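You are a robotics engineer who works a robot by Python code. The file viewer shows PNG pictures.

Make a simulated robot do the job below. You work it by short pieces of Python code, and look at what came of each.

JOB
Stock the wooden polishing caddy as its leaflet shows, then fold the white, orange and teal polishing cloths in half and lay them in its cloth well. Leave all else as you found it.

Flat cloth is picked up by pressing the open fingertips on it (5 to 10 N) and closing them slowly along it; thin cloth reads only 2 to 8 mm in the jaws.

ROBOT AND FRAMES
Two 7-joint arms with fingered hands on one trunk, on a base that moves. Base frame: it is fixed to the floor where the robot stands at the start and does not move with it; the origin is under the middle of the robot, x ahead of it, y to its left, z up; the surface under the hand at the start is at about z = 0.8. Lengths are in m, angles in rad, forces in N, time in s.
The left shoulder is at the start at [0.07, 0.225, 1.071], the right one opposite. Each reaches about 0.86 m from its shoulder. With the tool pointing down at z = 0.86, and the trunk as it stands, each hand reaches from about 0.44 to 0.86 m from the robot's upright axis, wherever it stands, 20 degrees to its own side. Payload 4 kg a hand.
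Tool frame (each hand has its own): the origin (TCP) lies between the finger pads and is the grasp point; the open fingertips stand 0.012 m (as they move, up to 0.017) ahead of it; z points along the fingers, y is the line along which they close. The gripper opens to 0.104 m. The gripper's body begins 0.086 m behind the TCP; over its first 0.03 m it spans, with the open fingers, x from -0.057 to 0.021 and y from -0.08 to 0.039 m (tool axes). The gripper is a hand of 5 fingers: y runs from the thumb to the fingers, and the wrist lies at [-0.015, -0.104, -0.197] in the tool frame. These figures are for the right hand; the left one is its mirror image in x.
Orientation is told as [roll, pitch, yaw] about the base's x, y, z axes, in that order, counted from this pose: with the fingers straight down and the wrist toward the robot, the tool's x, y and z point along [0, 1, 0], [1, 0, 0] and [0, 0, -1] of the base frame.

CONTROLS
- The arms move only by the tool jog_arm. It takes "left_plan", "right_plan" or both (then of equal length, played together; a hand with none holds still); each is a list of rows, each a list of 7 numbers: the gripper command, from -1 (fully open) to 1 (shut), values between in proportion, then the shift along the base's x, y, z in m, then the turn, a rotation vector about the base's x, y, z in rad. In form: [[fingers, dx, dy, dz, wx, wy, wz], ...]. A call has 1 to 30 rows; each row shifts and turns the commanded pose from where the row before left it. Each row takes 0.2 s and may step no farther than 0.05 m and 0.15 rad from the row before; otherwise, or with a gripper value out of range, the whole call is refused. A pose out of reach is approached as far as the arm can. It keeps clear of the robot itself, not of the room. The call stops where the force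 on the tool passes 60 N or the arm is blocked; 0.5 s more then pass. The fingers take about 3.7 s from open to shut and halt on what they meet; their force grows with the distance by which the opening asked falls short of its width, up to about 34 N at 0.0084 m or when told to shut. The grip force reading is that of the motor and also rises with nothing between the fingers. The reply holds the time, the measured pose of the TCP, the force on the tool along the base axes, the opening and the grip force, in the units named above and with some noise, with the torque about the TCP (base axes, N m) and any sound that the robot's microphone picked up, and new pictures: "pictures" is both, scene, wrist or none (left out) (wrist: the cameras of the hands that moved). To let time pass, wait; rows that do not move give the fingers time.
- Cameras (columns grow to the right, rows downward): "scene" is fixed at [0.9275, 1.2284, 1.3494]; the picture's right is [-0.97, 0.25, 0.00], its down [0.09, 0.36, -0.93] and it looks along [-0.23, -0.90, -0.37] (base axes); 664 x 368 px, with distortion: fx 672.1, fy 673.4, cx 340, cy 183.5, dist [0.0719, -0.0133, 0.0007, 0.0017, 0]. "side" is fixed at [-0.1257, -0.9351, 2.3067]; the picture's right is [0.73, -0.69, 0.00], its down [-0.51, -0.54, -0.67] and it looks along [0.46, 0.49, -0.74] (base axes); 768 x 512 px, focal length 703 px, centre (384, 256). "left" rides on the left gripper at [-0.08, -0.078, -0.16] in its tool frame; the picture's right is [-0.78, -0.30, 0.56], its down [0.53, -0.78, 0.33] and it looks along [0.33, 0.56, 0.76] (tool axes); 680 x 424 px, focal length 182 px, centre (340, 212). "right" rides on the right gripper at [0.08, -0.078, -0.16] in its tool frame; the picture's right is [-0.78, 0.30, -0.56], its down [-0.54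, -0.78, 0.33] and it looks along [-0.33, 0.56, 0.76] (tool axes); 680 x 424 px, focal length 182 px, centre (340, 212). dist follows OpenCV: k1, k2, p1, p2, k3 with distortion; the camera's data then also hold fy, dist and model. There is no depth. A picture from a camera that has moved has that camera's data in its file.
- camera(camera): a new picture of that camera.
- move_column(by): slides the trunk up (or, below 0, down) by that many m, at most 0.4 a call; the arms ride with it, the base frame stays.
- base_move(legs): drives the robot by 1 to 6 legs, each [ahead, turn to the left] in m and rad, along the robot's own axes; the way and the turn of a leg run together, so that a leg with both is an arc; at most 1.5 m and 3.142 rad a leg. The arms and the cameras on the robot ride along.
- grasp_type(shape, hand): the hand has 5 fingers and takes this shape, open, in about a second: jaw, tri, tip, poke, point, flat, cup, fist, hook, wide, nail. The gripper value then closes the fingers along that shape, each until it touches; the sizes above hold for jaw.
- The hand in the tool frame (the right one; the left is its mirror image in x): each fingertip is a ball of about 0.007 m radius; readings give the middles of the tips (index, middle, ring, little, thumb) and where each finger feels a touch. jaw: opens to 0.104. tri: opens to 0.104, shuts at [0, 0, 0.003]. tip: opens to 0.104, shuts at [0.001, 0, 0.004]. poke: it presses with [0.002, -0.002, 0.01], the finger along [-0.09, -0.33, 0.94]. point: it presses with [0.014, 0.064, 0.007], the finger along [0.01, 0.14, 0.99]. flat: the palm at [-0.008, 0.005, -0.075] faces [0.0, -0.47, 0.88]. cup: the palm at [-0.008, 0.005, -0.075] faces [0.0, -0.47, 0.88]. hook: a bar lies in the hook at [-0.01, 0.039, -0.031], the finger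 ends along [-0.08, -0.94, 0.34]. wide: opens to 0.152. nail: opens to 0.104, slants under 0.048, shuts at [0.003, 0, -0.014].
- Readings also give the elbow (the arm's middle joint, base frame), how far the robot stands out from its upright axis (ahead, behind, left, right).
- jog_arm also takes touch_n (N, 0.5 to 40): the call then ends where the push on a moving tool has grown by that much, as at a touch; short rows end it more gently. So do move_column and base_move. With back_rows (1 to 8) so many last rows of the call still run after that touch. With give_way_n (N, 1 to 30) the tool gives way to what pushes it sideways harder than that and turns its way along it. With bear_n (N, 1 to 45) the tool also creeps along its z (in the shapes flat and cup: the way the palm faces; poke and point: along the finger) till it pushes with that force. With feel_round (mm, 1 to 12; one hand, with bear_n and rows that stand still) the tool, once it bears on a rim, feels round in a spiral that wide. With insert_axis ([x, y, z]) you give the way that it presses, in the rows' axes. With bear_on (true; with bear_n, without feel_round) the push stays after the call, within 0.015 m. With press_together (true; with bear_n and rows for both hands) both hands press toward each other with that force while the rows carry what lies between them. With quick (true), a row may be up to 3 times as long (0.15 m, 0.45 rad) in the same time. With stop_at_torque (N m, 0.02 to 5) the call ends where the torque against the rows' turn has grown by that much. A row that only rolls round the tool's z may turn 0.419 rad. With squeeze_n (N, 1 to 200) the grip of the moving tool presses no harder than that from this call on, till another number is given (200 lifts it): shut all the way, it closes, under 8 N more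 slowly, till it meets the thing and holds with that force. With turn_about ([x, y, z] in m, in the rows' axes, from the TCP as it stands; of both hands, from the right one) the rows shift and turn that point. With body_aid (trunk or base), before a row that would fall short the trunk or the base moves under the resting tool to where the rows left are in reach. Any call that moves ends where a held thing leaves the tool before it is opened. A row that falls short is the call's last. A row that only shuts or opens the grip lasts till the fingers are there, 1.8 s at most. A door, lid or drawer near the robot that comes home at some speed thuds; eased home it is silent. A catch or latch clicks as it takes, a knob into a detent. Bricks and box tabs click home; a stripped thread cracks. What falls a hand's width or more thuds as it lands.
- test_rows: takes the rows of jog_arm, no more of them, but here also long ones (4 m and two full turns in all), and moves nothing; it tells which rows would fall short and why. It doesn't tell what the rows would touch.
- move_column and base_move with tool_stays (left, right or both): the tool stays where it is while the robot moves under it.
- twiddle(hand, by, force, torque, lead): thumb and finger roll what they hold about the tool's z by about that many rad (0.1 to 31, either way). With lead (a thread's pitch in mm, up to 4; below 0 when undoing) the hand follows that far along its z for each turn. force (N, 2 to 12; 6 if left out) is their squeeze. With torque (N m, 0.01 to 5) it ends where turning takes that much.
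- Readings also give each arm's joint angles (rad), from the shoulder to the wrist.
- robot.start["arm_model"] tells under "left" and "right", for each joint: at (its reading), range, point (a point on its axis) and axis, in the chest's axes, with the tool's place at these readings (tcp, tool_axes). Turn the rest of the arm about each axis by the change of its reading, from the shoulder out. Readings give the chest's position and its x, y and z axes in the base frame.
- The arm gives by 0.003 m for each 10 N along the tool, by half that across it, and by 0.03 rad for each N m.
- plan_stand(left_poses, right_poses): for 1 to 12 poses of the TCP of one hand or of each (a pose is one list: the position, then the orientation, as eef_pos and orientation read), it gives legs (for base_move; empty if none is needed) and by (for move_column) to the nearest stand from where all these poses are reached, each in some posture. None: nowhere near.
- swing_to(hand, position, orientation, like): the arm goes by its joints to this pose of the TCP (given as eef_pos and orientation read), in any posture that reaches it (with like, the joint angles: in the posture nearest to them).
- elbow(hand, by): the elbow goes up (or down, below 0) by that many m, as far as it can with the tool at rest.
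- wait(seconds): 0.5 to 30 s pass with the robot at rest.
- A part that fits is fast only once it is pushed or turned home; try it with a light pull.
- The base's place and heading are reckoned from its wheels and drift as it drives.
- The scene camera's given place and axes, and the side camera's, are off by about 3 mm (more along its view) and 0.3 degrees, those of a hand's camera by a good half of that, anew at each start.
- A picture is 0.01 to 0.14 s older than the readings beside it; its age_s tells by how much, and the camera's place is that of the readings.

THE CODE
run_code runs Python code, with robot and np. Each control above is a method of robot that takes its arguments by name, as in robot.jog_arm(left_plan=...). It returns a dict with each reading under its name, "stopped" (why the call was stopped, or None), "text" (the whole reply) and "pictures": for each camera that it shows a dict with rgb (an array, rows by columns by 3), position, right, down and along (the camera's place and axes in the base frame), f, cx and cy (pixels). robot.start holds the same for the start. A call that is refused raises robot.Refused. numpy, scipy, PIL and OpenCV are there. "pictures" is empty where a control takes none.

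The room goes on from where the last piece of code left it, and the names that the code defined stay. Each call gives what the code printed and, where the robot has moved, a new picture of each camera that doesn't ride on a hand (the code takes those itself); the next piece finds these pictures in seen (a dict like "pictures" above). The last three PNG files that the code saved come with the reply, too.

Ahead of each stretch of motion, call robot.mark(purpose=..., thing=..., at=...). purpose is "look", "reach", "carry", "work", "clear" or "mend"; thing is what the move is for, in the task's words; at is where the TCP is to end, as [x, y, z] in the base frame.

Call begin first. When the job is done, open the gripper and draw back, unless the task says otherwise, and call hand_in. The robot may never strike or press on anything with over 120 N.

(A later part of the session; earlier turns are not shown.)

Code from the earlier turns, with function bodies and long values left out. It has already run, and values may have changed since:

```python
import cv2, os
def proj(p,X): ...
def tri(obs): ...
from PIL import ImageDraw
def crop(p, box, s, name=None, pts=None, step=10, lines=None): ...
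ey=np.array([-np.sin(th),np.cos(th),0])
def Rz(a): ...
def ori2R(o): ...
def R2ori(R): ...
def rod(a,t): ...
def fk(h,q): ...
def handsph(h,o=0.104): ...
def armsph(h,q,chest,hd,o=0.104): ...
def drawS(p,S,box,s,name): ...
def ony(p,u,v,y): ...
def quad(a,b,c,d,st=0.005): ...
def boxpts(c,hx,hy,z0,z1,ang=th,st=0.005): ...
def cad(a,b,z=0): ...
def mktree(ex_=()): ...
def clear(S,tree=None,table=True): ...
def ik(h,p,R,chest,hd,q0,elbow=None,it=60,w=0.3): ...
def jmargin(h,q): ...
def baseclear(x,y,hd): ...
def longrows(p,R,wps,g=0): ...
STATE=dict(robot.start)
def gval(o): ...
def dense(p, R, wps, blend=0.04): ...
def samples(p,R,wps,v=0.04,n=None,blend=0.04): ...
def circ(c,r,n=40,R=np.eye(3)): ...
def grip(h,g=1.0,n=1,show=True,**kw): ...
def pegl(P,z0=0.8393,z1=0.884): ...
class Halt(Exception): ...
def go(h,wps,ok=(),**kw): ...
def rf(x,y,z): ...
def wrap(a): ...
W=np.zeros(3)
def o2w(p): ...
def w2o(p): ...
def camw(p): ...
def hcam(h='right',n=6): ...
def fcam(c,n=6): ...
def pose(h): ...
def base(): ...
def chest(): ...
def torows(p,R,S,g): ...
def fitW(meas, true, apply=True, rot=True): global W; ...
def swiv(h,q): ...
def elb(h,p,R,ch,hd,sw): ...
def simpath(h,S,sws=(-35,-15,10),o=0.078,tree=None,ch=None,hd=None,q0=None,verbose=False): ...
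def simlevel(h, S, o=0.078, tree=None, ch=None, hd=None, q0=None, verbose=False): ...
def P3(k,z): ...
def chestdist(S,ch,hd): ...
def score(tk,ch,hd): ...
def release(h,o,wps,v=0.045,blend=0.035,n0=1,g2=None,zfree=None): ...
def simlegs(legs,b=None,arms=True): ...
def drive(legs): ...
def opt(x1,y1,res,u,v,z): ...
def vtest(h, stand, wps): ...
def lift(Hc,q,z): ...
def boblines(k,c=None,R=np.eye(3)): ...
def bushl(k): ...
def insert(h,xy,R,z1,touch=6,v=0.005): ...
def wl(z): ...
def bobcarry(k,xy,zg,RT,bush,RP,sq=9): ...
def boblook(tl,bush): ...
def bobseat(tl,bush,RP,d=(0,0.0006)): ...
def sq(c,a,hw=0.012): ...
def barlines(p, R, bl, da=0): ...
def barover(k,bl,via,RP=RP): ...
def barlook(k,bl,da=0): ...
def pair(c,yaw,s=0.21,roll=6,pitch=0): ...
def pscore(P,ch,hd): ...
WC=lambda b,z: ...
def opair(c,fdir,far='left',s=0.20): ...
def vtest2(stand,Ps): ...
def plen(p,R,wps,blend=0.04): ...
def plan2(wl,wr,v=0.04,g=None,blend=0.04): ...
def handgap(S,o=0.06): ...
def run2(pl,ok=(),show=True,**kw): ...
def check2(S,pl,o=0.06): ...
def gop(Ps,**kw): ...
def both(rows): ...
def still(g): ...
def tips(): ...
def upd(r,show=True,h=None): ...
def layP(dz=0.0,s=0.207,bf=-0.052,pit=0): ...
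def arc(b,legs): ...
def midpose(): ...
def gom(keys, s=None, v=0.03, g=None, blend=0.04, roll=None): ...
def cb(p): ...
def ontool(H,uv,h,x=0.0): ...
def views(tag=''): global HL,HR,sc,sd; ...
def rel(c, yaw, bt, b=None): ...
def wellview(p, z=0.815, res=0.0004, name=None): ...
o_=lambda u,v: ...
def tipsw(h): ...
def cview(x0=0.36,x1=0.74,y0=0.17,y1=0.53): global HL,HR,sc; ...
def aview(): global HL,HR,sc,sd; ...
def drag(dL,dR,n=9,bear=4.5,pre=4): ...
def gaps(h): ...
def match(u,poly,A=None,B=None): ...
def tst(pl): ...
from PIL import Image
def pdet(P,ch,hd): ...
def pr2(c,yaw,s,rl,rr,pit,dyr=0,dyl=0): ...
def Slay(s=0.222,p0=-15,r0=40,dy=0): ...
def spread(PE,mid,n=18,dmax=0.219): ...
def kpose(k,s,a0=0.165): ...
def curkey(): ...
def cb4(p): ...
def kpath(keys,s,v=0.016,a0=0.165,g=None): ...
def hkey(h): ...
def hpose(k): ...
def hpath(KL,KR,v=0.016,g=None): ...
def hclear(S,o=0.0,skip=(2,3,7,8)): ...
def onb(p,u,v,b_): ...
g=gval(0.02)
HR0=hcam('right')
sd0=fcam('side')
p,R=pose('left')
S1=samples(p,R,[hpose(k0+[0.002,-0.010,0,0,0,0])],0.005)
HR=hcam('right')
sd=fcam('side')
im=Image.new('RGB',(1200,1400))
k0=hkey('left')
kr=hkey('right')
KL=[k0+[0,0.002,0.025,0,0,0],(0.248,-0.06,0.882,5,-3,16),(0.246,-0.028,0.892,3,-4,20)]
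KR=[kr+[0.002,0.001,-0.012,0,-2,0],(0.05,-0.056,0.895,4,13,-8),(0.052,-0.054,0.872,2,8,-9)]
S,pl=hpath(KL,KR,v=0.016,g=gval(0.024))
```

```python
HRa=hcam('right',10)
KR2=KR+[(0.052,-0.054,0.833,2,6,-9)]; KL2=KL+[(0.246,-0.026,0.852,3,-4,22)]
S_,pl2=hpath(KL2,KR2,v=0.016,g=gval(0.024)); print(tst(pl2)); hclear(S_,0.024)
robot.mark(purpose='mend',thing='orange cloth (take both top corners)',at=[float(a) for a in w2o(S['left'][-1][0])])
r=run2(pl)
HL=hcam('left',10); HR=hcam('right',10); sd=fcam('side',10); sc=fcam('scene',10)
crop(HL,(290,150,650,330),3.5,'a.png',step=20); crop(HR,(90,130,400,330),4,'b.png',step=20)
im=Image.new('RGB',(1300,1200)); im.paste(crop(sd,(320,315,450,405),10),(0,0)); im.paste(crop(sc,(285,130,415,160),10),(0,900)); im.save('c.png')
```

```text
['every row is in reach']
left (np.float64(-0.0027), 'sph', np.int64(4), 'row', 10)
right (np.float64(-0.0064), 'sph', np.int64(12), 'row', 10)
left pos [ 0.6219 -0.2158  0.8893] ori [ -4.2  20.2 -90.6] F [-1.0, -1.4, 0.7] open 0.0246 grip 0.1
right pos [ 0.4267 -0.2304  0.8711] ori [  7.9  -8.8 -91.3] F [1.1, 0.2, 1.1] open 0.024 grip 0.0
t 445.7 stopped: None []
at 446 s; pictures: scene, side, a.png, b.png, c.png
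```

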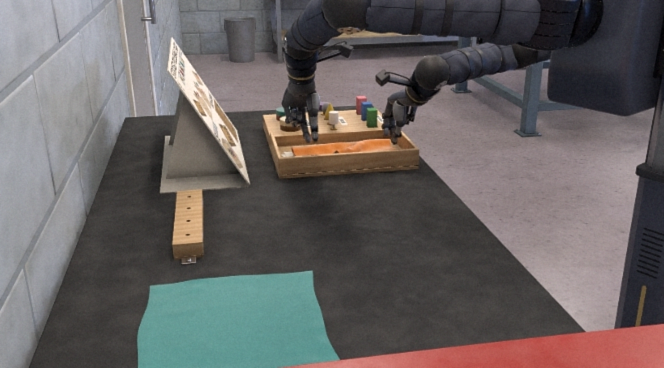

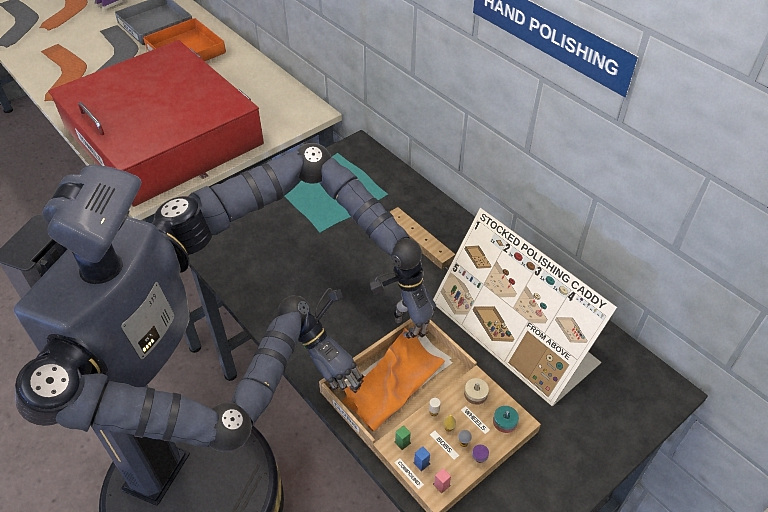

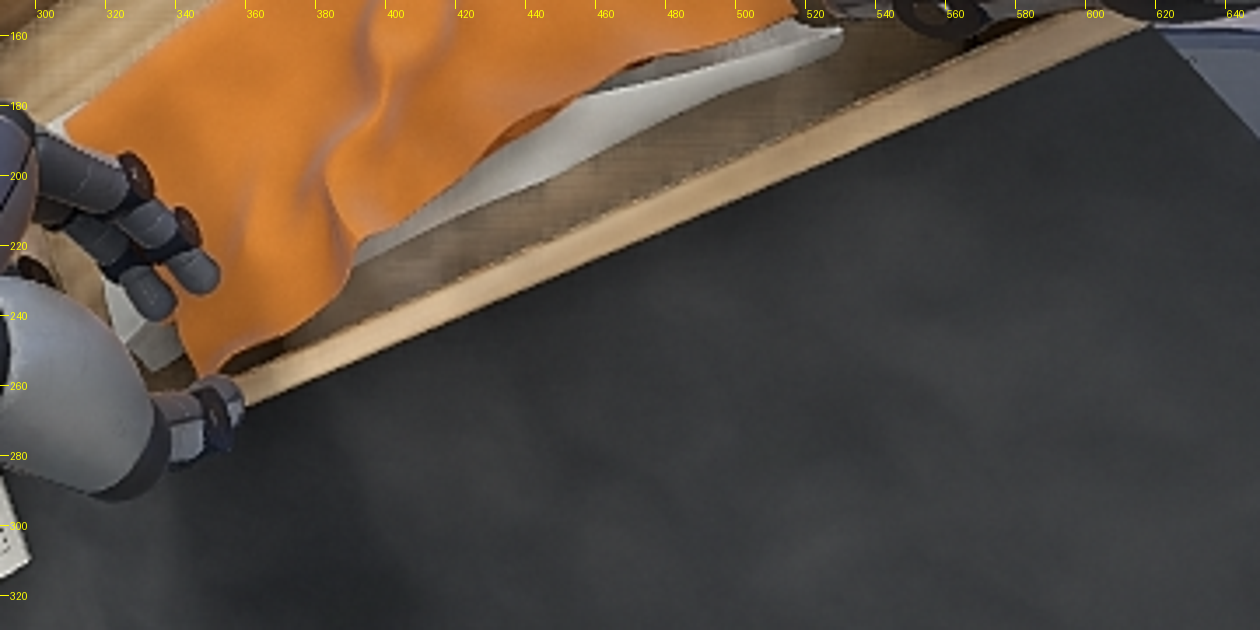

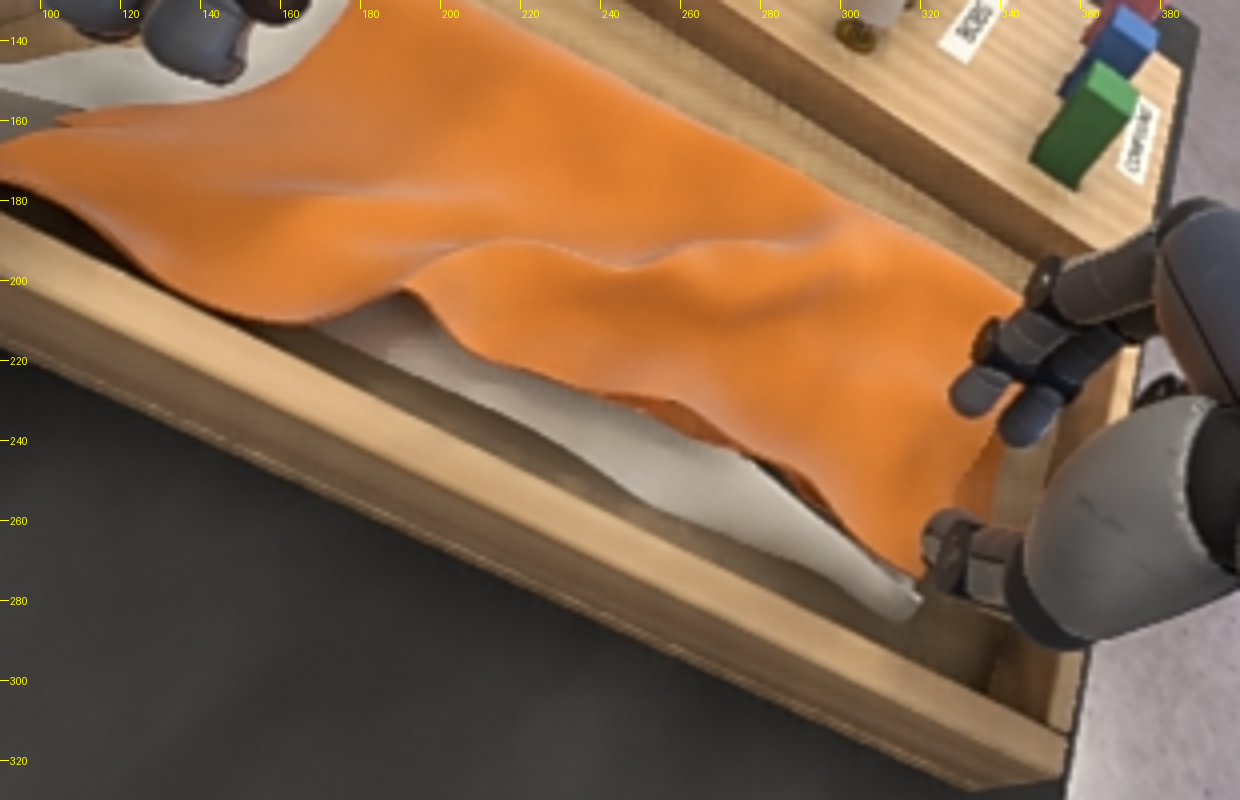

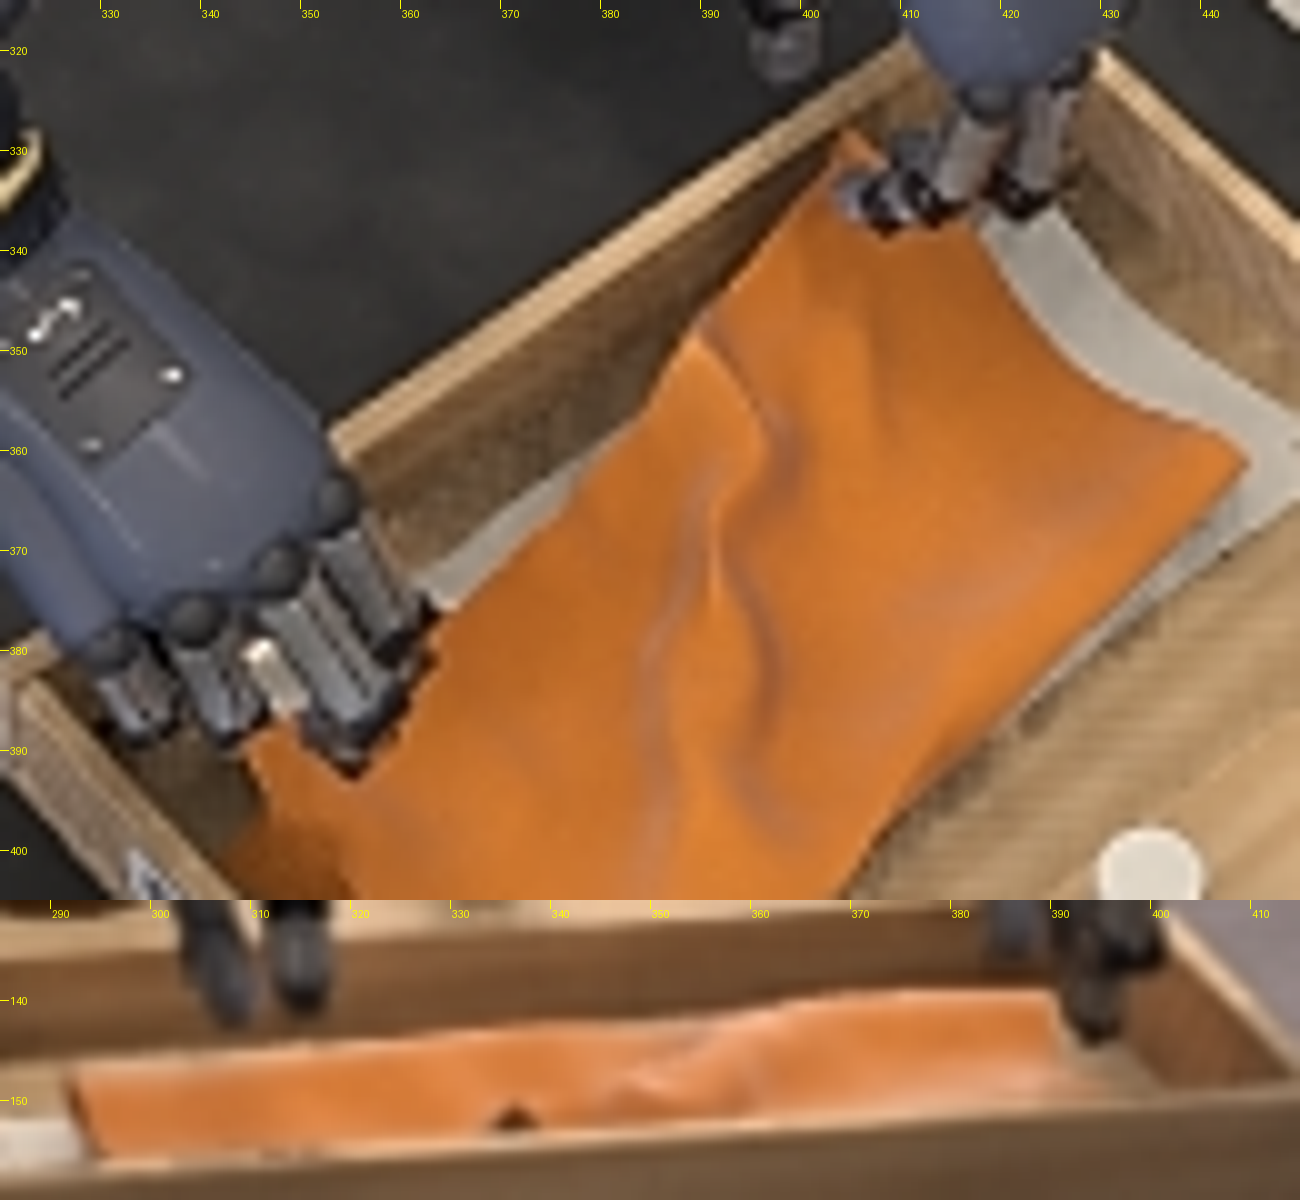

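```python
def sph_overlay(p,h,box,s,o):
    im=crop(p,box,s); d=ImageDraw.Draw(im); q,R_=pose(h)
    for i,sp in enumerate(handsph(h,o)):
        if i not in(4,12,13,14,0,1): continue
        c=q+R_@sp[:3]; uv=proj(p,c)[0]; dist=np.linalg.norm(c-p['position'])
        v=np.cross(c-p['position'],[0,0,1.]); v/=np.linalg.norm(v); w=np.cross(c-p['position'],v); w/=np.linalg.norm(w)
        pts=(proj(p,np.array([c+sp[3]*(np.cos(t)*v+np.sin(t)*w) for t in np.linspace(0,6.283,30)]))-box[:2])*s
        d.line([tuple(a) for a in pts],fill=(0,255,0))
    return im
sph_overlay(HL,'right',(460,60,680,200),5,0.024).save('a.png'); sph_overlay(HR,'left',(20,20,200,200),6,0.024).save('b.png')
```

```text
at 446 s; pictures: a.png, b.png
```

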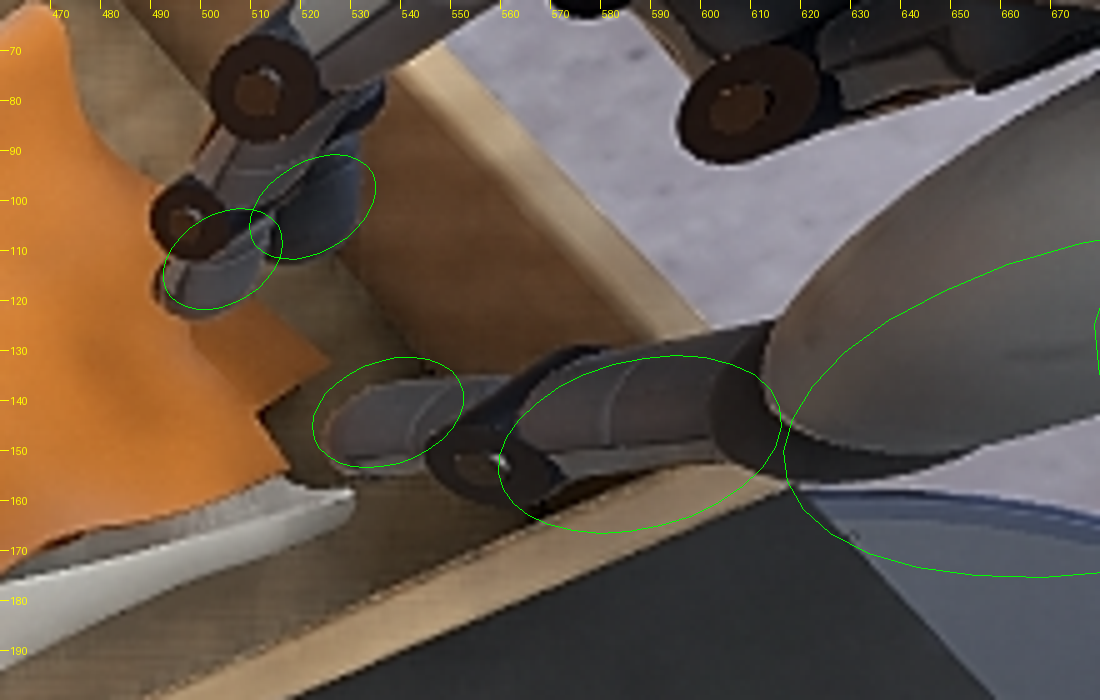

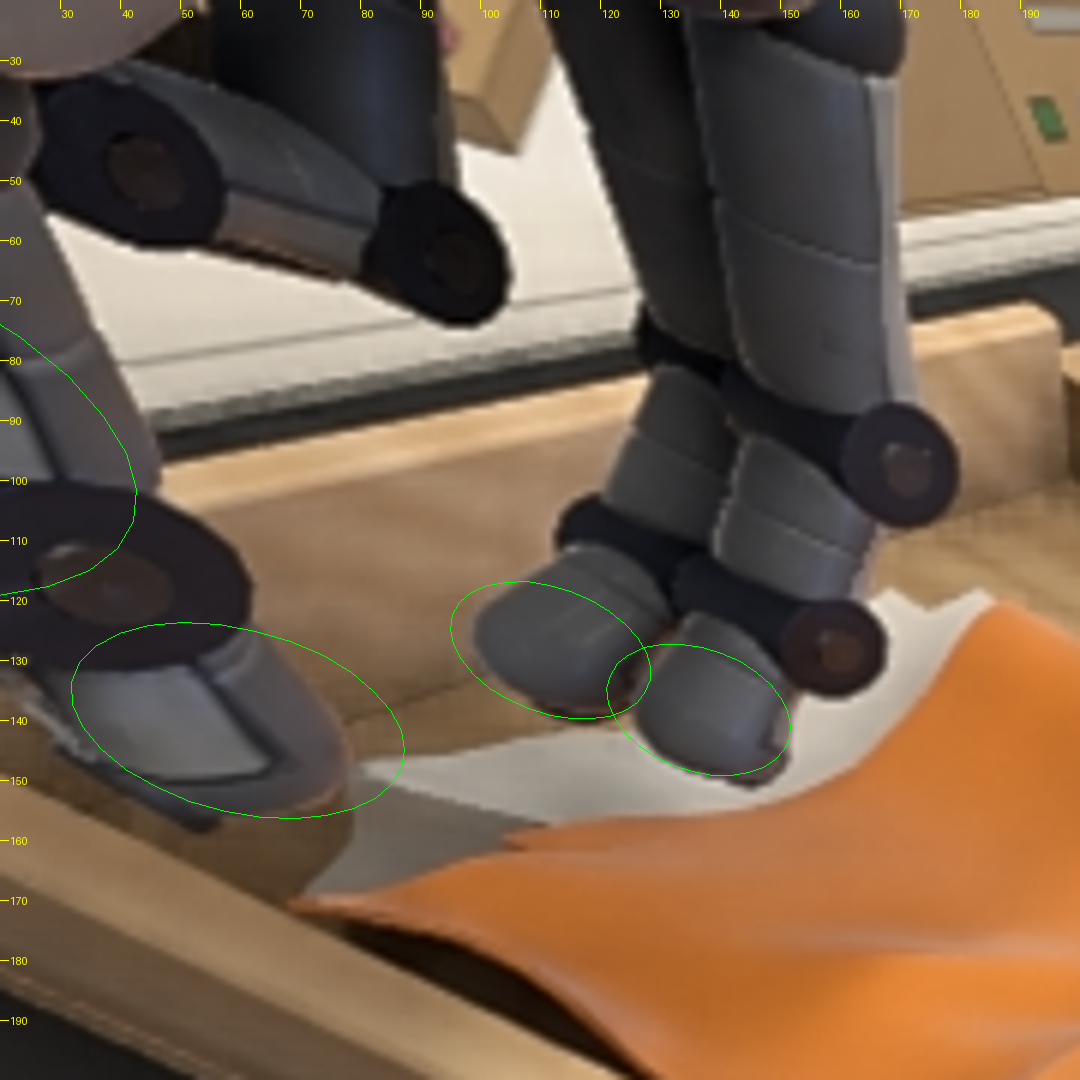

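```python
F={'TR':[(HL,(517.7,153.8)),(HRa,(314,292.5)),(sd,(344.3,389))],
'BR':[(HL,(526.5,132)),(HRa,(330,289)),(sd,(342,401.5))],
'wroll':[(HL,(530.5,159)),(HR,(320,279.5)),(HRa,(311,298))],
'TL':[(HR,(68,170.7)),(sd,(404.8,327.7))],
'BL':[(HR,(103.5,161)),(HL,(339.5,241))],
'arch':[(HL,(391.5,217.5)),(HR,(191,202)),(sd,(389.5,348.5)),(sc,(336.5,150.6))]}
for k,o in F.items():
    B_,e=tri(o); print(k,np.round(cb4(B_),4),e)
poly=[(68,170.7),(85,174),(100,178.5),(112,185),(125,196),(140,205.5),(160,210.5),(175,207)]
for u in[(403,333),(400,336),(397.5,339.5),(394,342.8),(391,346)]:
    p_,w_,e=match(u,poly,sd,HR); print(u,cb(np.array(p_)),w_,e)
poly=[(258,230),(268,237),(278,243),(290,249),(298,257),(305,265),(313,271),(320,275)]
for u in[(505,159.5),(492,163.5),(480,166),(470,168.5)]:
    p_,w_,e=match(u,poly,HL,HR); print(u,cb(np.array(p_)),w_,e)
im=Image.new('RGB',(1725,875)); im.paste(wellview(HL,0.83),(0,0)); im.paste(wellview(HR,0.83),(575,0)); im.paste(wellview(sd,0.83),(1150,0)); im.save('a.png')
```

```text
TR [ 0.0419 -0.04    0.8201] [[0.8, -0.9], [-1.3, -0.3], [-0.7, 0.7]]
BR [ 0.0203 -0.0584  0.8127] [[-0.5, -0.5], [-0.4, -0.0], [-0.7, -0.0]]
wroll [ 0.0435 -0.0297  0.8314] [[-1.3, -1.4], [0.9, 2.1], [-1.5, -1.5]]
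TL [ 0.2639 -0.011   0.8513] [[1.1, 0.4], [0.3, -0.7]]
BL [ 0.2706 -0.0378  0.8378] [[3.8, 0.1], [-0.3, 1.3]]
arch [ 0.1923 -0.0349  0.8492] [[0.5, 0.4], [0.8, -0.2], [0.1, -0.0], [-1.0, -0.0]]
(403, 333) [ 0.251 -0.018  0.845] [103.5, 180.4] 0.0
(400, 336) [ 0.241 -0.018  0.841] [118.2, 190.3] 0.0
(397.5, 339.5) [ 0.233 -0.018  0.833] [132.4, 200.7] 0.1
(394, 342.8) [ 0.22  -0.019  0.832] [149.2, 207.8] 0.0
(391, 346) [ 0.204 -0.026  0.838] [171.0, 207.9] 0.0
(505, 159.5) [ 0.059 -0.039  0.826] [310.8, 269.3] 0.2
(492, 163.5) [ 0.071 -0.041  0.828] [302.7, 262.3] 0.1
(480, 166) [ 0.082 -0.046  0.83 ] [295.9, 254.9] 0.0
(470, 168.5) [ 0.092 -0.047  0.832] [289.4, 248.7] 0.2
at 446 s; pictures: a.png
```

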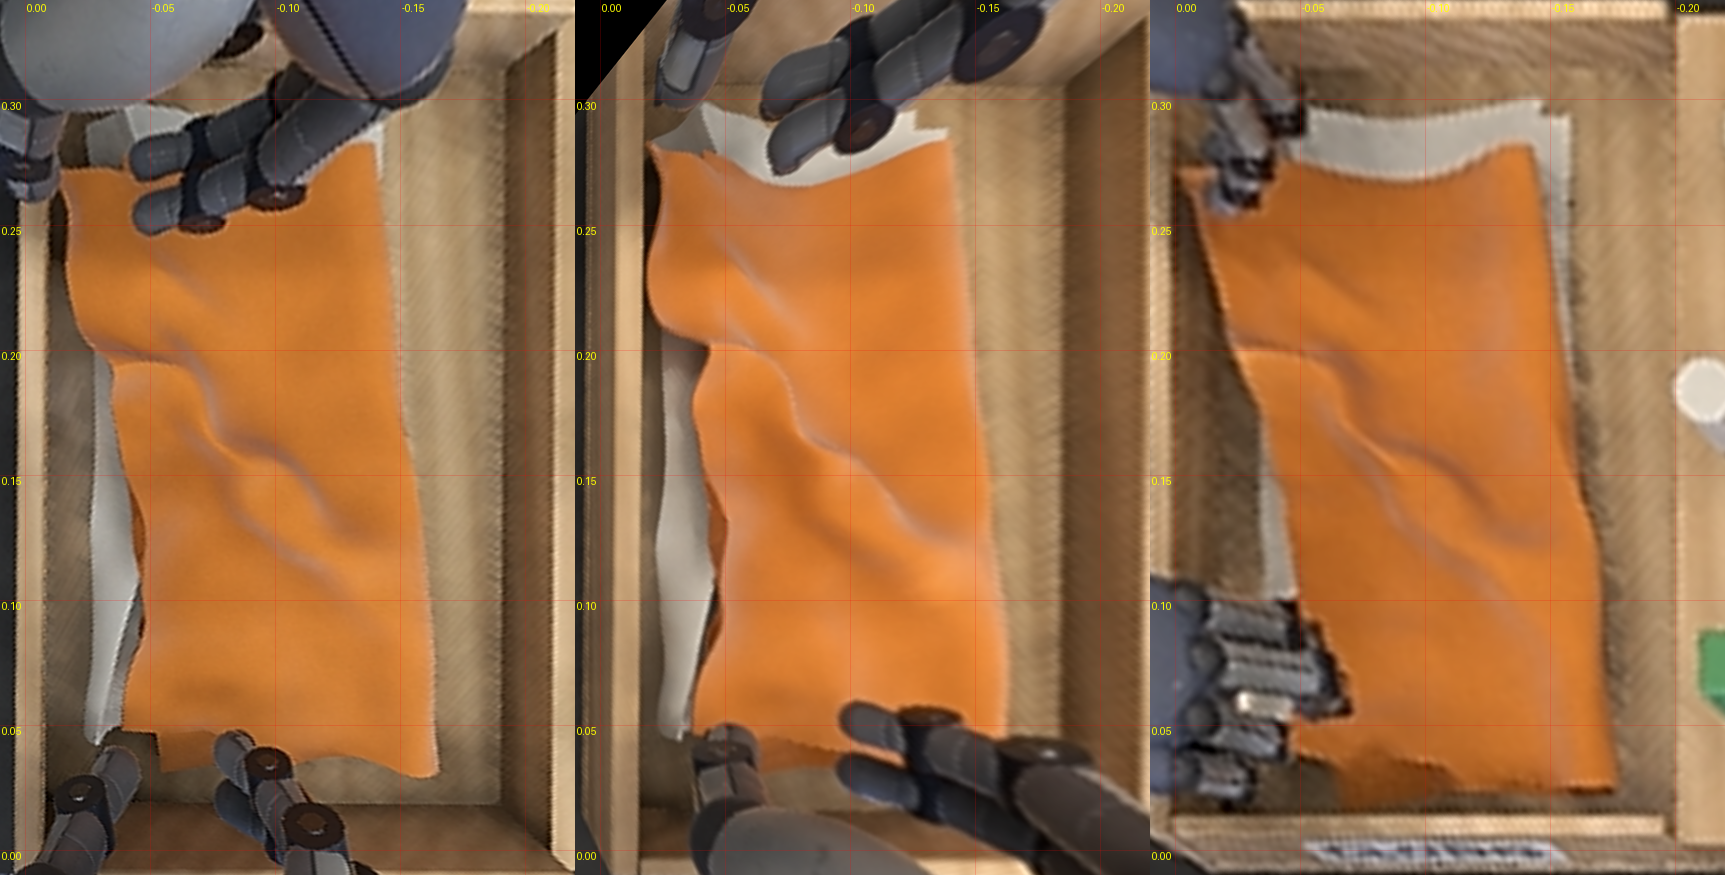

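```python
def isorange(rgb):
    r_,g_,b_=[rgb[...,i].astype(float) for i in range(3)]
    return (r_-b_)/(r_+1)
def foldsil(p,a,z0=0.826,thr=None,bs=np.arange(-0.10,-0.20,-0.0003),zs=None):
    Q=np.array([cad(a,b_,z0) for b_ in bs]) if zs is None else np.array([cad(a,z0,z) for z in zs])
    uv=(proj(p,Q)-0.5).astype(np.float32); c=cv2.remap(p['rgb'].astype(np.float32),uv[None,:,0],uv[None,:,1],cv2.INTER_LINEAR)[0]
    return Q,c
import matplotlib; matplotlib.use('Agg')
```

```text
Traceback (most recent call last):
  File "code183", line 8, in <module>
    import matplotlib; matplotlib.use('Agg')
    ^^^^^^^^^^^^^^^^^
ModuleNotFoundError: No module named 'matplotlib'
at 446 s; pictures: none, as the robot has not moved
```

```python
def tangent(p,a,mode):
    if mode=='top':
        t=np.arange(0.822,0.86,0.0003); Q=np.array([cad(a,-0.15,z) for z in t])
    else:
        t=np.arange(-0.115,-0.20,-0.0003); Q=np.array([cad(a,b_,0.826) for b_ in t])
    uv=(proj(p,Q)-0.5).astype(np.float32); c=cv2.remap(p['rgb'].astype(np.float32),uv[None,:,0],uv[None,:,1],cv2.INTER_LINEAR)[0]
    s=(c[:,0]-c[:,1])/c[:,0]; s0=np.median(s[:15]); s1=np.median(s[-25:]) if mode=='top' else np.min(s)
    i=np.argmax(s<(s0+max(s1,0.18))/2)
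    q=cb4(Q[i]); o=cb4(p['position']); d=(q-o)[1:]; d/=np.linalg.norm(d)
    return q[1:],d,round(float(s0),2),round(float(s1),2)
for a in(0.045,0.06,0.08,0.15,0.24,0.26,0.275):
    L=[tangent(HL,a,'b'),tangent(HR,a,'b'),tangent(sd,a,'b'),tangent(sc,a,'top')]
    print(a,[(np.round(l[0],4).tolist(),np.round(l[1],2).tolist(),l[2],l[3]) for l in L])
    A_=[];B_=[]
    for l,sg in zip(L,(1,1,-1,1)):
        n=np.array([l[1][1],-l[1][0]]); n=n if n[0]<0 else -n   # outward normal, toward -b
        A_.append(np.r_[n,1]); B_.append(n@l[0])
    use=[0,2,3] if a<0.1 else [1,2,3]
    print('   centre b,z, r',np.round(np.linalg.solve(np.array(A_)[use],np.array(B_)[use]),4))
```

```text
0.045 [([-0.1645, 0.826], [-0.52, -0.85], 0.38, 0.16), ([-0.115, 0.826], [-0.63, -0.77], 0.03, 0.03), ([-0.1747, 0.826], [0.38, -0.92], 0.43, 0.17), ([-0.15, 0.8307], [-0.95, -0.31], 0.41, 0.13)]
   centre b,z, r [-0.1558  0.8149  0.0132]
0.06 [([-0.1645, 0.826], [-0.52, -0.85], 0.39, 0.14), ([-0.1663, 0.826], [-0.73, -0.68], 0.4, 0.19), ([-0.1726, 0.826], [0.39, -0.92], 0.43, 0.17), ([-0.15, 0.8304], [-0.95, -0.31], 0.41, 0.23)]
   centre b,z, r [-0.1582  0.8173  0.0099]
0.08 [([-0.1642, 0.826], [-0.52, -0.86], 0.39, 0.14), ([-0.1654, 0.826], [-0.73, -0.68], 0.41, 0.19), ([-0.1717, 0.826], [0.39, -0.92], 0.43, 0.17), ([-0.15, 0.8409], [-0.95, -0.31], 0.4, 0.21)]
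   centre b,z, r [-0.1388  0.8165  0.0267]
0.15 [([-0.1576, 0.826], [-0.5, -0.87], 0.4, 0.14), ([-0.1603, 0.826], [-0.72, -0.69], 0.41, 0.18), ([-0.1624, 0.826], [0.39, -0.92], 0.43, 0.18), ([-0.15, 0.8538], [-0.95, -0.3], 0.36, 0.2)]
   centre b,z, r [-0.0912  0.8101  0.0593]
0.24 [([-0.1465, 0.826], [-0.47, -0.88], 0.41, 0.14), ([-0.1474, 0.826], [-0.7, -0.71], 0.43, 0.18), ([-0.1483, 0.826], [0.4, -0.92], 0.4, 0.1), ([-0.15, 0.8268], [-0.95, -0.31], 0.31, 0.11)]
   centre b,z, r [-0.1424  0.8243  0.0047]
0.26 [([-0.1441, 0.826], [-0.46, -0.89], 0.41, 0.14), ([-0.145, 0.826], [-0.7, -0.72], 0.43, 0.18), ([-0.1456, 0.826], [0.4, -0.92], 0.41, 0.07), ([-0.15, 0.825], [-0.95, -0.32], 0.28, 0.24)]
   centre b,z, r [-0.1429  0.8251  0.0021]
0.275 [([-0.115, 0.826], [-0.38, -0.93], 0.09, 0.08), ([-0.1441, 0.826], [-0.69, -0.72], 0.43, 0.18), ([-0.1429, 0.826], [0.4, -0.92], 0.35, 0.06), ([-0.15, 0.825], [-0.95, -0.32], 0.29, 0.25)]
   centre b,z, r [-0.1423  0.8267  0.0008]
at 446 s; pictures: none, as the robot has not moved
```

```python
q,R_=pose('left')
for nm,o in[('DIP',[(HR,(159,128.5)),(HL,(343.5,214.5))]),('PIP',[(HR,(170.5,97.5)),(HL,(329.5,200))]),('thIP',[(HR,(37,118)),(HL,(351.5,265))]),('ringDIP',[(HR,(95,62)),(HL,(299.5,227))])]:
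    B_,e=tri(o); print(nm,np.round(R_.T@(B_-q),4),e)
crop(HL,(280,170,380,290),9,'a.png')
print(cad(0.06,-0.202,0.839), np.round(proj(HR,np.array([cad(a,-0.202,0.839) for a in(0.05,0.1,0.15)])),1))
crop(HR,(230,120,400,260),7,'b.png',pts=np.array([cad(a,-0.202,z) for a in(0.05,0.1,0.15) for z in(0.812,0.839)]+[cad(a,-0.168,0.8195) for a in(0.05,0.08)]))
```

```text
DIP [-0.0163  0.0255 -0.0099] [[0.1, 0.0], [-0.0, 0.0]]
PIP [-0.0187  0.0315 -0.0352] [[-0.2, -0.0], [0.0, -0.1]]
thIP [-0.0073 -0.0295 -0.0152] [[6.2, 0.9], [-0.3, 1.6]]
ringDIP [ 0.0238  0.0252 -0.0357] [[1.0, 0.3], [-0.1, 0.3]]
[ 0.42530911 -0.3778246   0.839     ] [[351.5 185.2]
 [327.1 169.3]
 [301.  152.2]]
at 446 s; pictures: a.png, b.png
```

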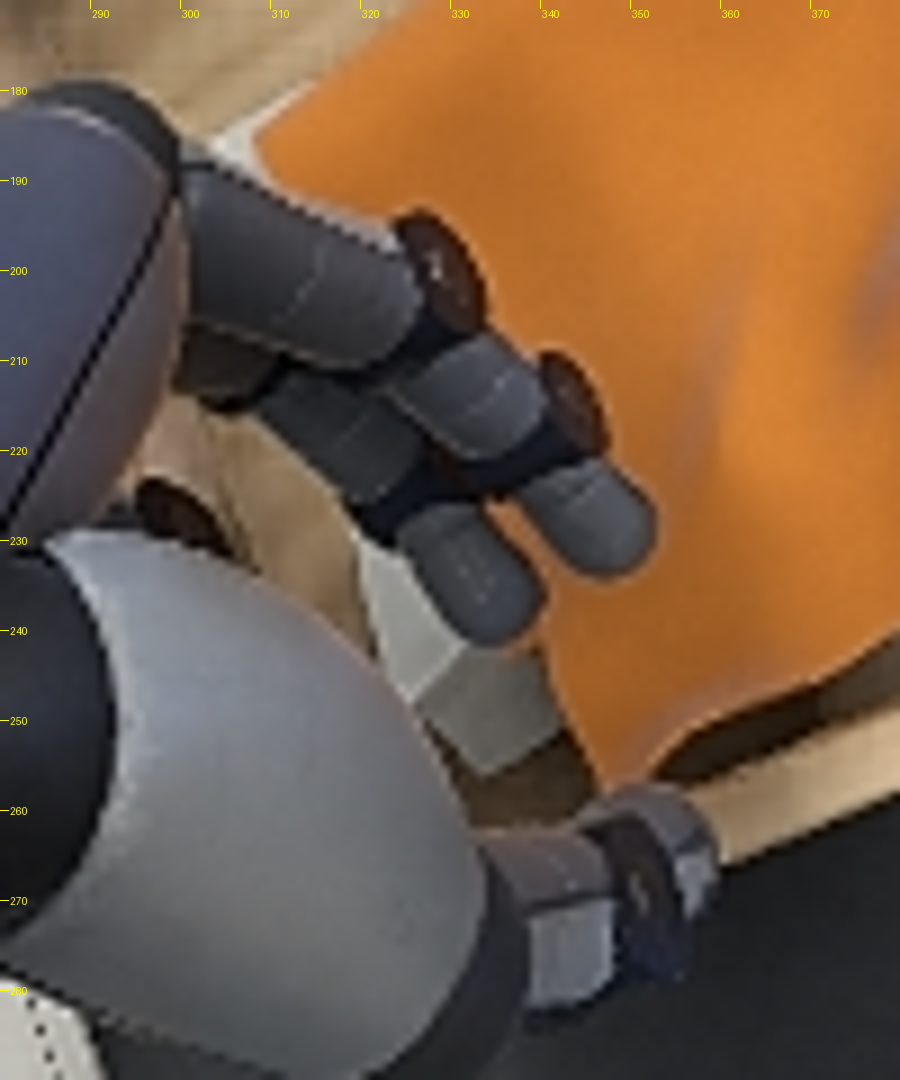

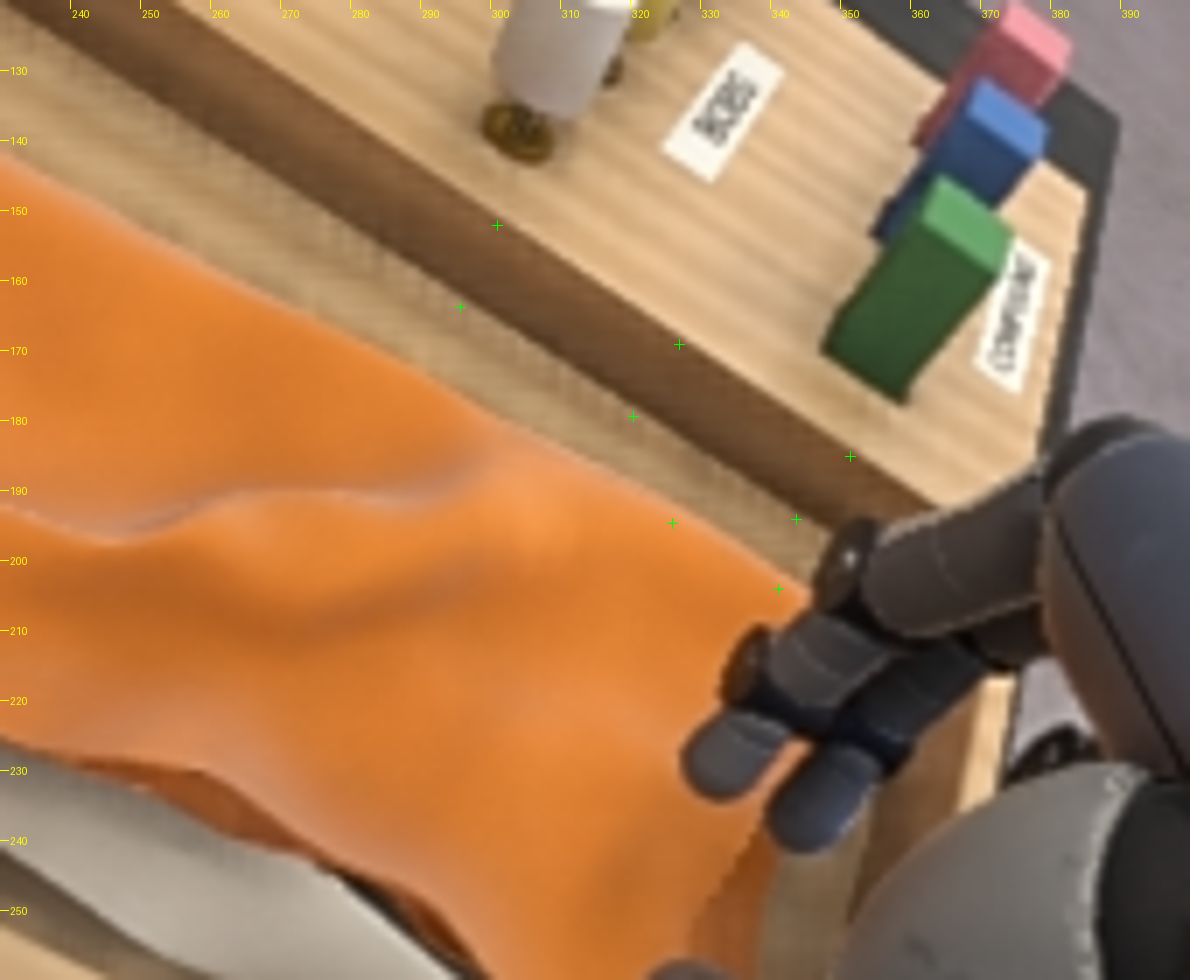

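```python
kL=np.array([0.257,-0.135,0.8278,6,-1.5,3]); kR=np.array([0.056,-0.1615,0.8257,3,2,2])
KL=[(0.252,-0.09,0.885,5,-3,10),kL+[0,0.002,0.032,0,0,1],kL]
KR=[(0.054,-0.115,0.877,3,5,-3),kR+[0,0.003,0.032,0,0,0],kR]
S,pl=hpath(KL,KR,v=0.016,g=gval(0.024)); 
for row in pl['left_plan']: row[0]=gval(0.0275)
for row in pl['right_plan']: row[0]=gval(0.021)
ok=check2(S,pl,0.024); hclear(S,0.022)
print([cb(p_) for p_,R_ in S['right'][-6:]])
```

```text
11 rows ['every row is in reach'] gap 0.001
sw -20 hand 0.012 (sph 3,row 9) arm 0.140 (sph 27,row 10) jm 0.63 (j6,row 0) err 0.0000 D 0.50..0.54
sw -20 hand -0.002 (sph 3,row 10) arm 0.138 (sph 27,row 10) jm 0.13 (j2,row 0) err 0.0000 D 0.52..0.58
left (np.float64(0.021), 'sph', np.int64(5), 'row', 10)
right (np.float64(0.0086), 'sph', np.int64(6), 'row', 10)
[array([ 0.055, -0.134,  0.874]), array([ 0.055, -0.148,  0.868]), array([ 0.056, -0.158,  0.859]), array([ 0.056, -0.162,  0.845]), array([ 0.056, -0.162,  0.832]), array([ 0.056, -0.162,  0.826])]
at 446 s; pictures: scene, side
```

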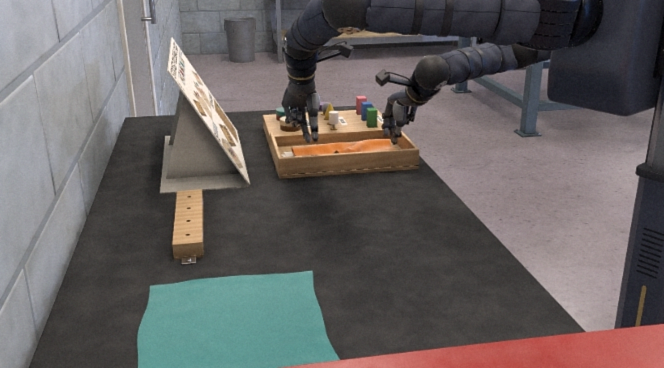

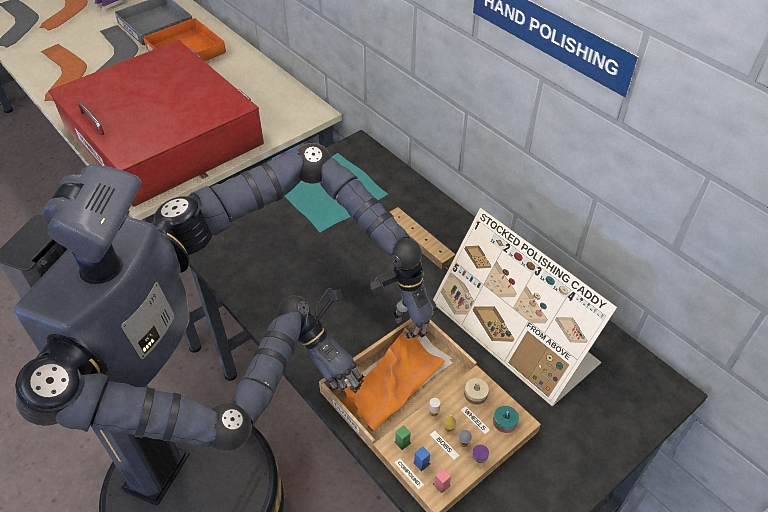

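```python
kL=np.array([0.259,-0.135,0.8282,4,-4,3]); kR=np.array([0.054,-0.1615,0.8260,5,4,2])
KL=[(0.253,-0.09,0.885,3,-5,10),kL+[0,0.002,0.032,0,0,1],kL]
KR=[(0.053,-0.115,0.877,4,6,-3),kR+[0,0.003,0.032,0,0,0],kR]
S,pl=hpath(KL,KR,v=0.016,g=gval(0.024)); 
for row in pl['left_plan']: row[0]=gval(0.0278)
for row in pl['right_plan']: row[0]=gval(0.0208)
ok=check2(S,pl,0.024); hclear(S,0.022)
assert ok and handgap(S,0.024)>0.015
robot.mark(purpose='mend',thing='orange cloth (take it by the fold to re-lay it)',at=[float(a) for a in w2o(S['left'][-1][0])])
r=run2(pl)
for h in('left','right'): print([cb(t) for t in tipsw(h)])
HL=hcam('left'); HR=hcam('right'); sd=fcam('side')
im=Image.new('RGB',(1400,1400)); im.paste(crop(HL,(290,190,390,290),7),(0,0)); im.paste(crop(HR,(290,190,390,290),7),(700,0))
im.paste(crop(HR,(60,70,200,210),5),(0,700)); im.paste(crop(HL,(480,70,620,210),5),(700,700)); im.save('a.png')
```

```text
11 rows ['every row is in reach'] gap 0.023
sw -20 hand 0.009 (sph 3,row 9) arm 0.140 (sph 27,row 10) jm 0.63 (j6,row 0) err 0.0000 D 0.50..0.55
sw -20 hand -0.004 (sph 3,row 9) arm 0.139 (sph 27,row 10) jm 0.13 (j2,row 0) err 0.0000 D 0.52..0.57
left (np.float64(0.0217), 'sph', np.int64(5), 'row', 10)
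right (np.float64(0.0085), 'sph', np.int64(6), 'row', 10)
left pos [ 0.6276 -0.3219  0.8288] ori [ -4.3   2.9 -89.2] F [0.1, 0.3, 1.1] open 0.0276 grip 0.0
right pos [ 0.4225 -0.3354  0.8286] ori [  4.3   1.5 -88.3] F [1.2, 4.1, 4.2] open 0.0212 grip 0.0
t 448.3 stopped: None []
[array([ 0.251, -0.156,  0.824]), array([ 0.269, -0.154,  0.823]), array([ 0.257, -0.112,  0.826])]
[array([ 0.066, -0.177,  0.825]), array([ 0.047, -0.177,  0.825]), array([ 0.053, -0.141,  0.826])]
at 448 s; pictures: scene, side, a.png
```

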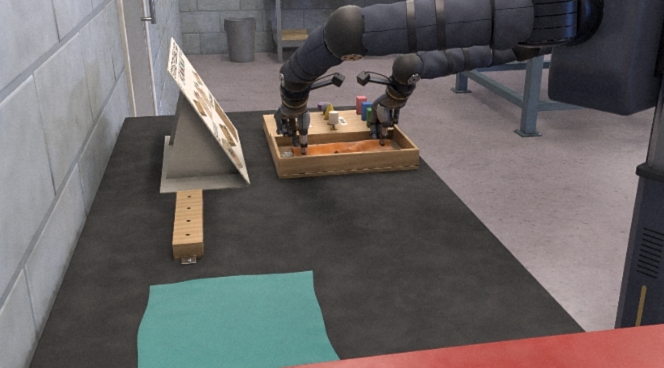

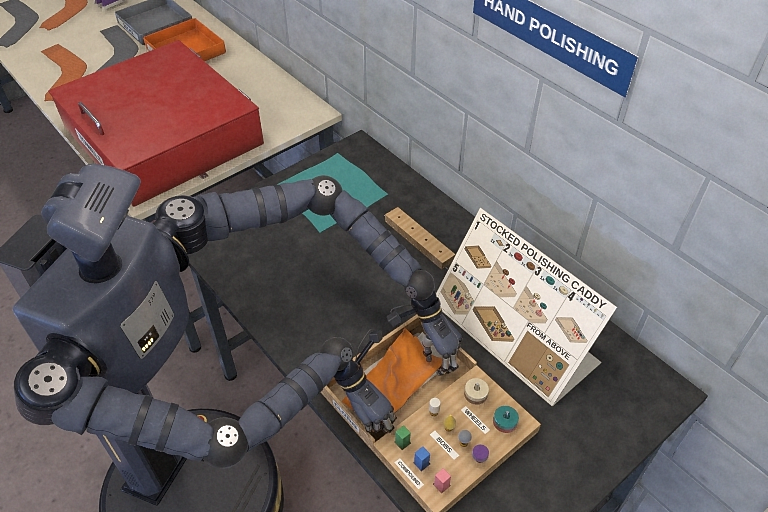

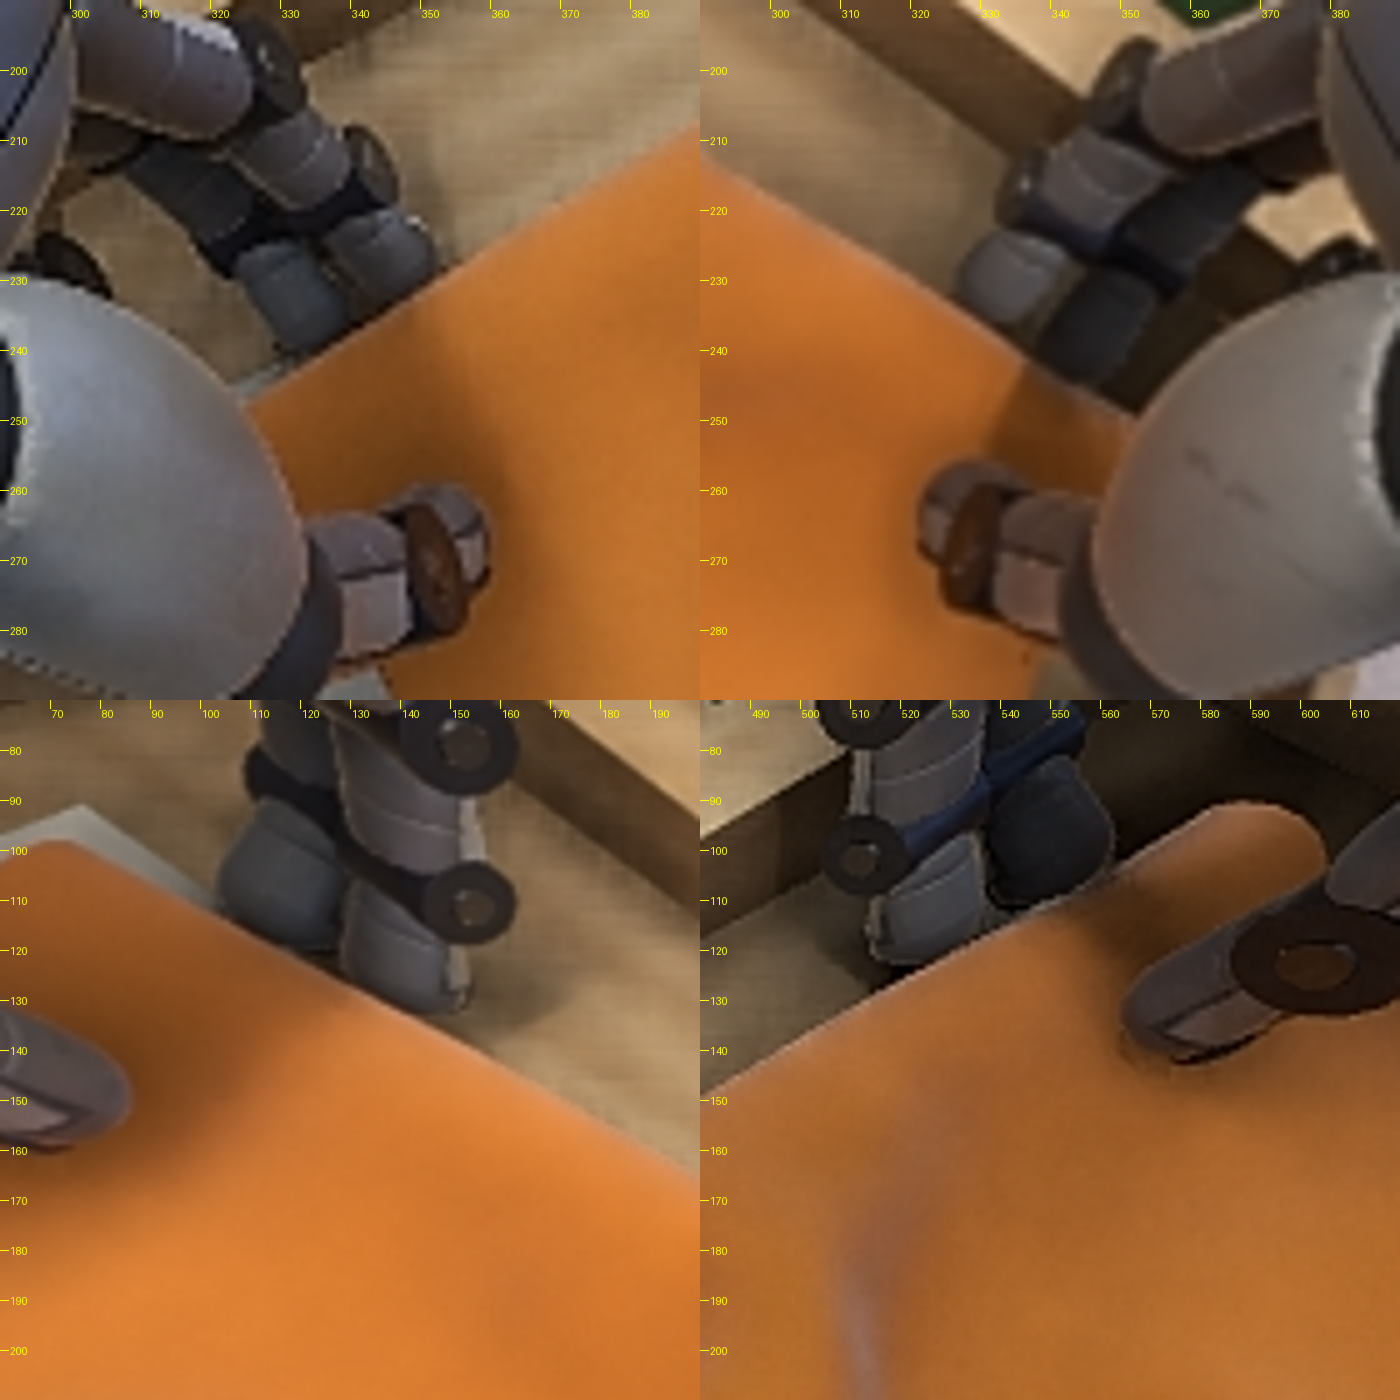

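```python
d=Rz(-W[2])@(ey*0.002)
pl={'left_plan':[[gval(0.0278),0,0,-0.0006,0,0,0]]+[still(1.0)]*2,'right_plan':[[gval(0.0208),float(d[0]),float(d[1]),0,0,0,0]]+[still(1.0)]*2}
r=run2(pl,squeeze_n=16)
print(gaps('left'),gaps('right'))
for h in('left','right'): print([cb(t) for t in tipsw(h)])
HL=hcam('left'); HR=hcam('right'); sd=fcam('side')
im=Image.new('RGB',(1400,1400)); im.paste(crop(HL,(290,190,390,290),7),(0,0)); im.paste(crop(HR,(290,190,390,290),7),(700,0))
im.paste(crop(HR,(40,60,180,200),5),(0,700)); im.paste(crop(HL,(500,60,640,200),5),(700,700)); im.save('a.png')
```

```text
left pos [ 0.6268 -0.3227  0.829 ] ori [ -4.3   3.  -89.2] F [-1.7, 2.5, 2.6] open 0.0 grip 15.9
right pos [ 0.4219 -0.3349  0.8267] ori [  4.3   1.8 -88.5] F [1.3, 0.9, 0.5] open 0.0 grip 16.2
t 451.0 stopped: None []
(array([0.0149, 0.0158]), 15.9, 0.0) (array([0.0139, 0.0125]), 16.2, 0.0)
[array([ 0.247, -0.136,  0.827]), array([ 0.264, -0.137,  0.824]), array([ 0.256, -0.124,  0.826])]
[array([ 0.063, -0.159,  0.825]), array([ 0.048, -0.162,  0.821]), array([ 0.052, -0.15 ,  0.823])]
at 451 s; pictures: scene, side, a.png
```

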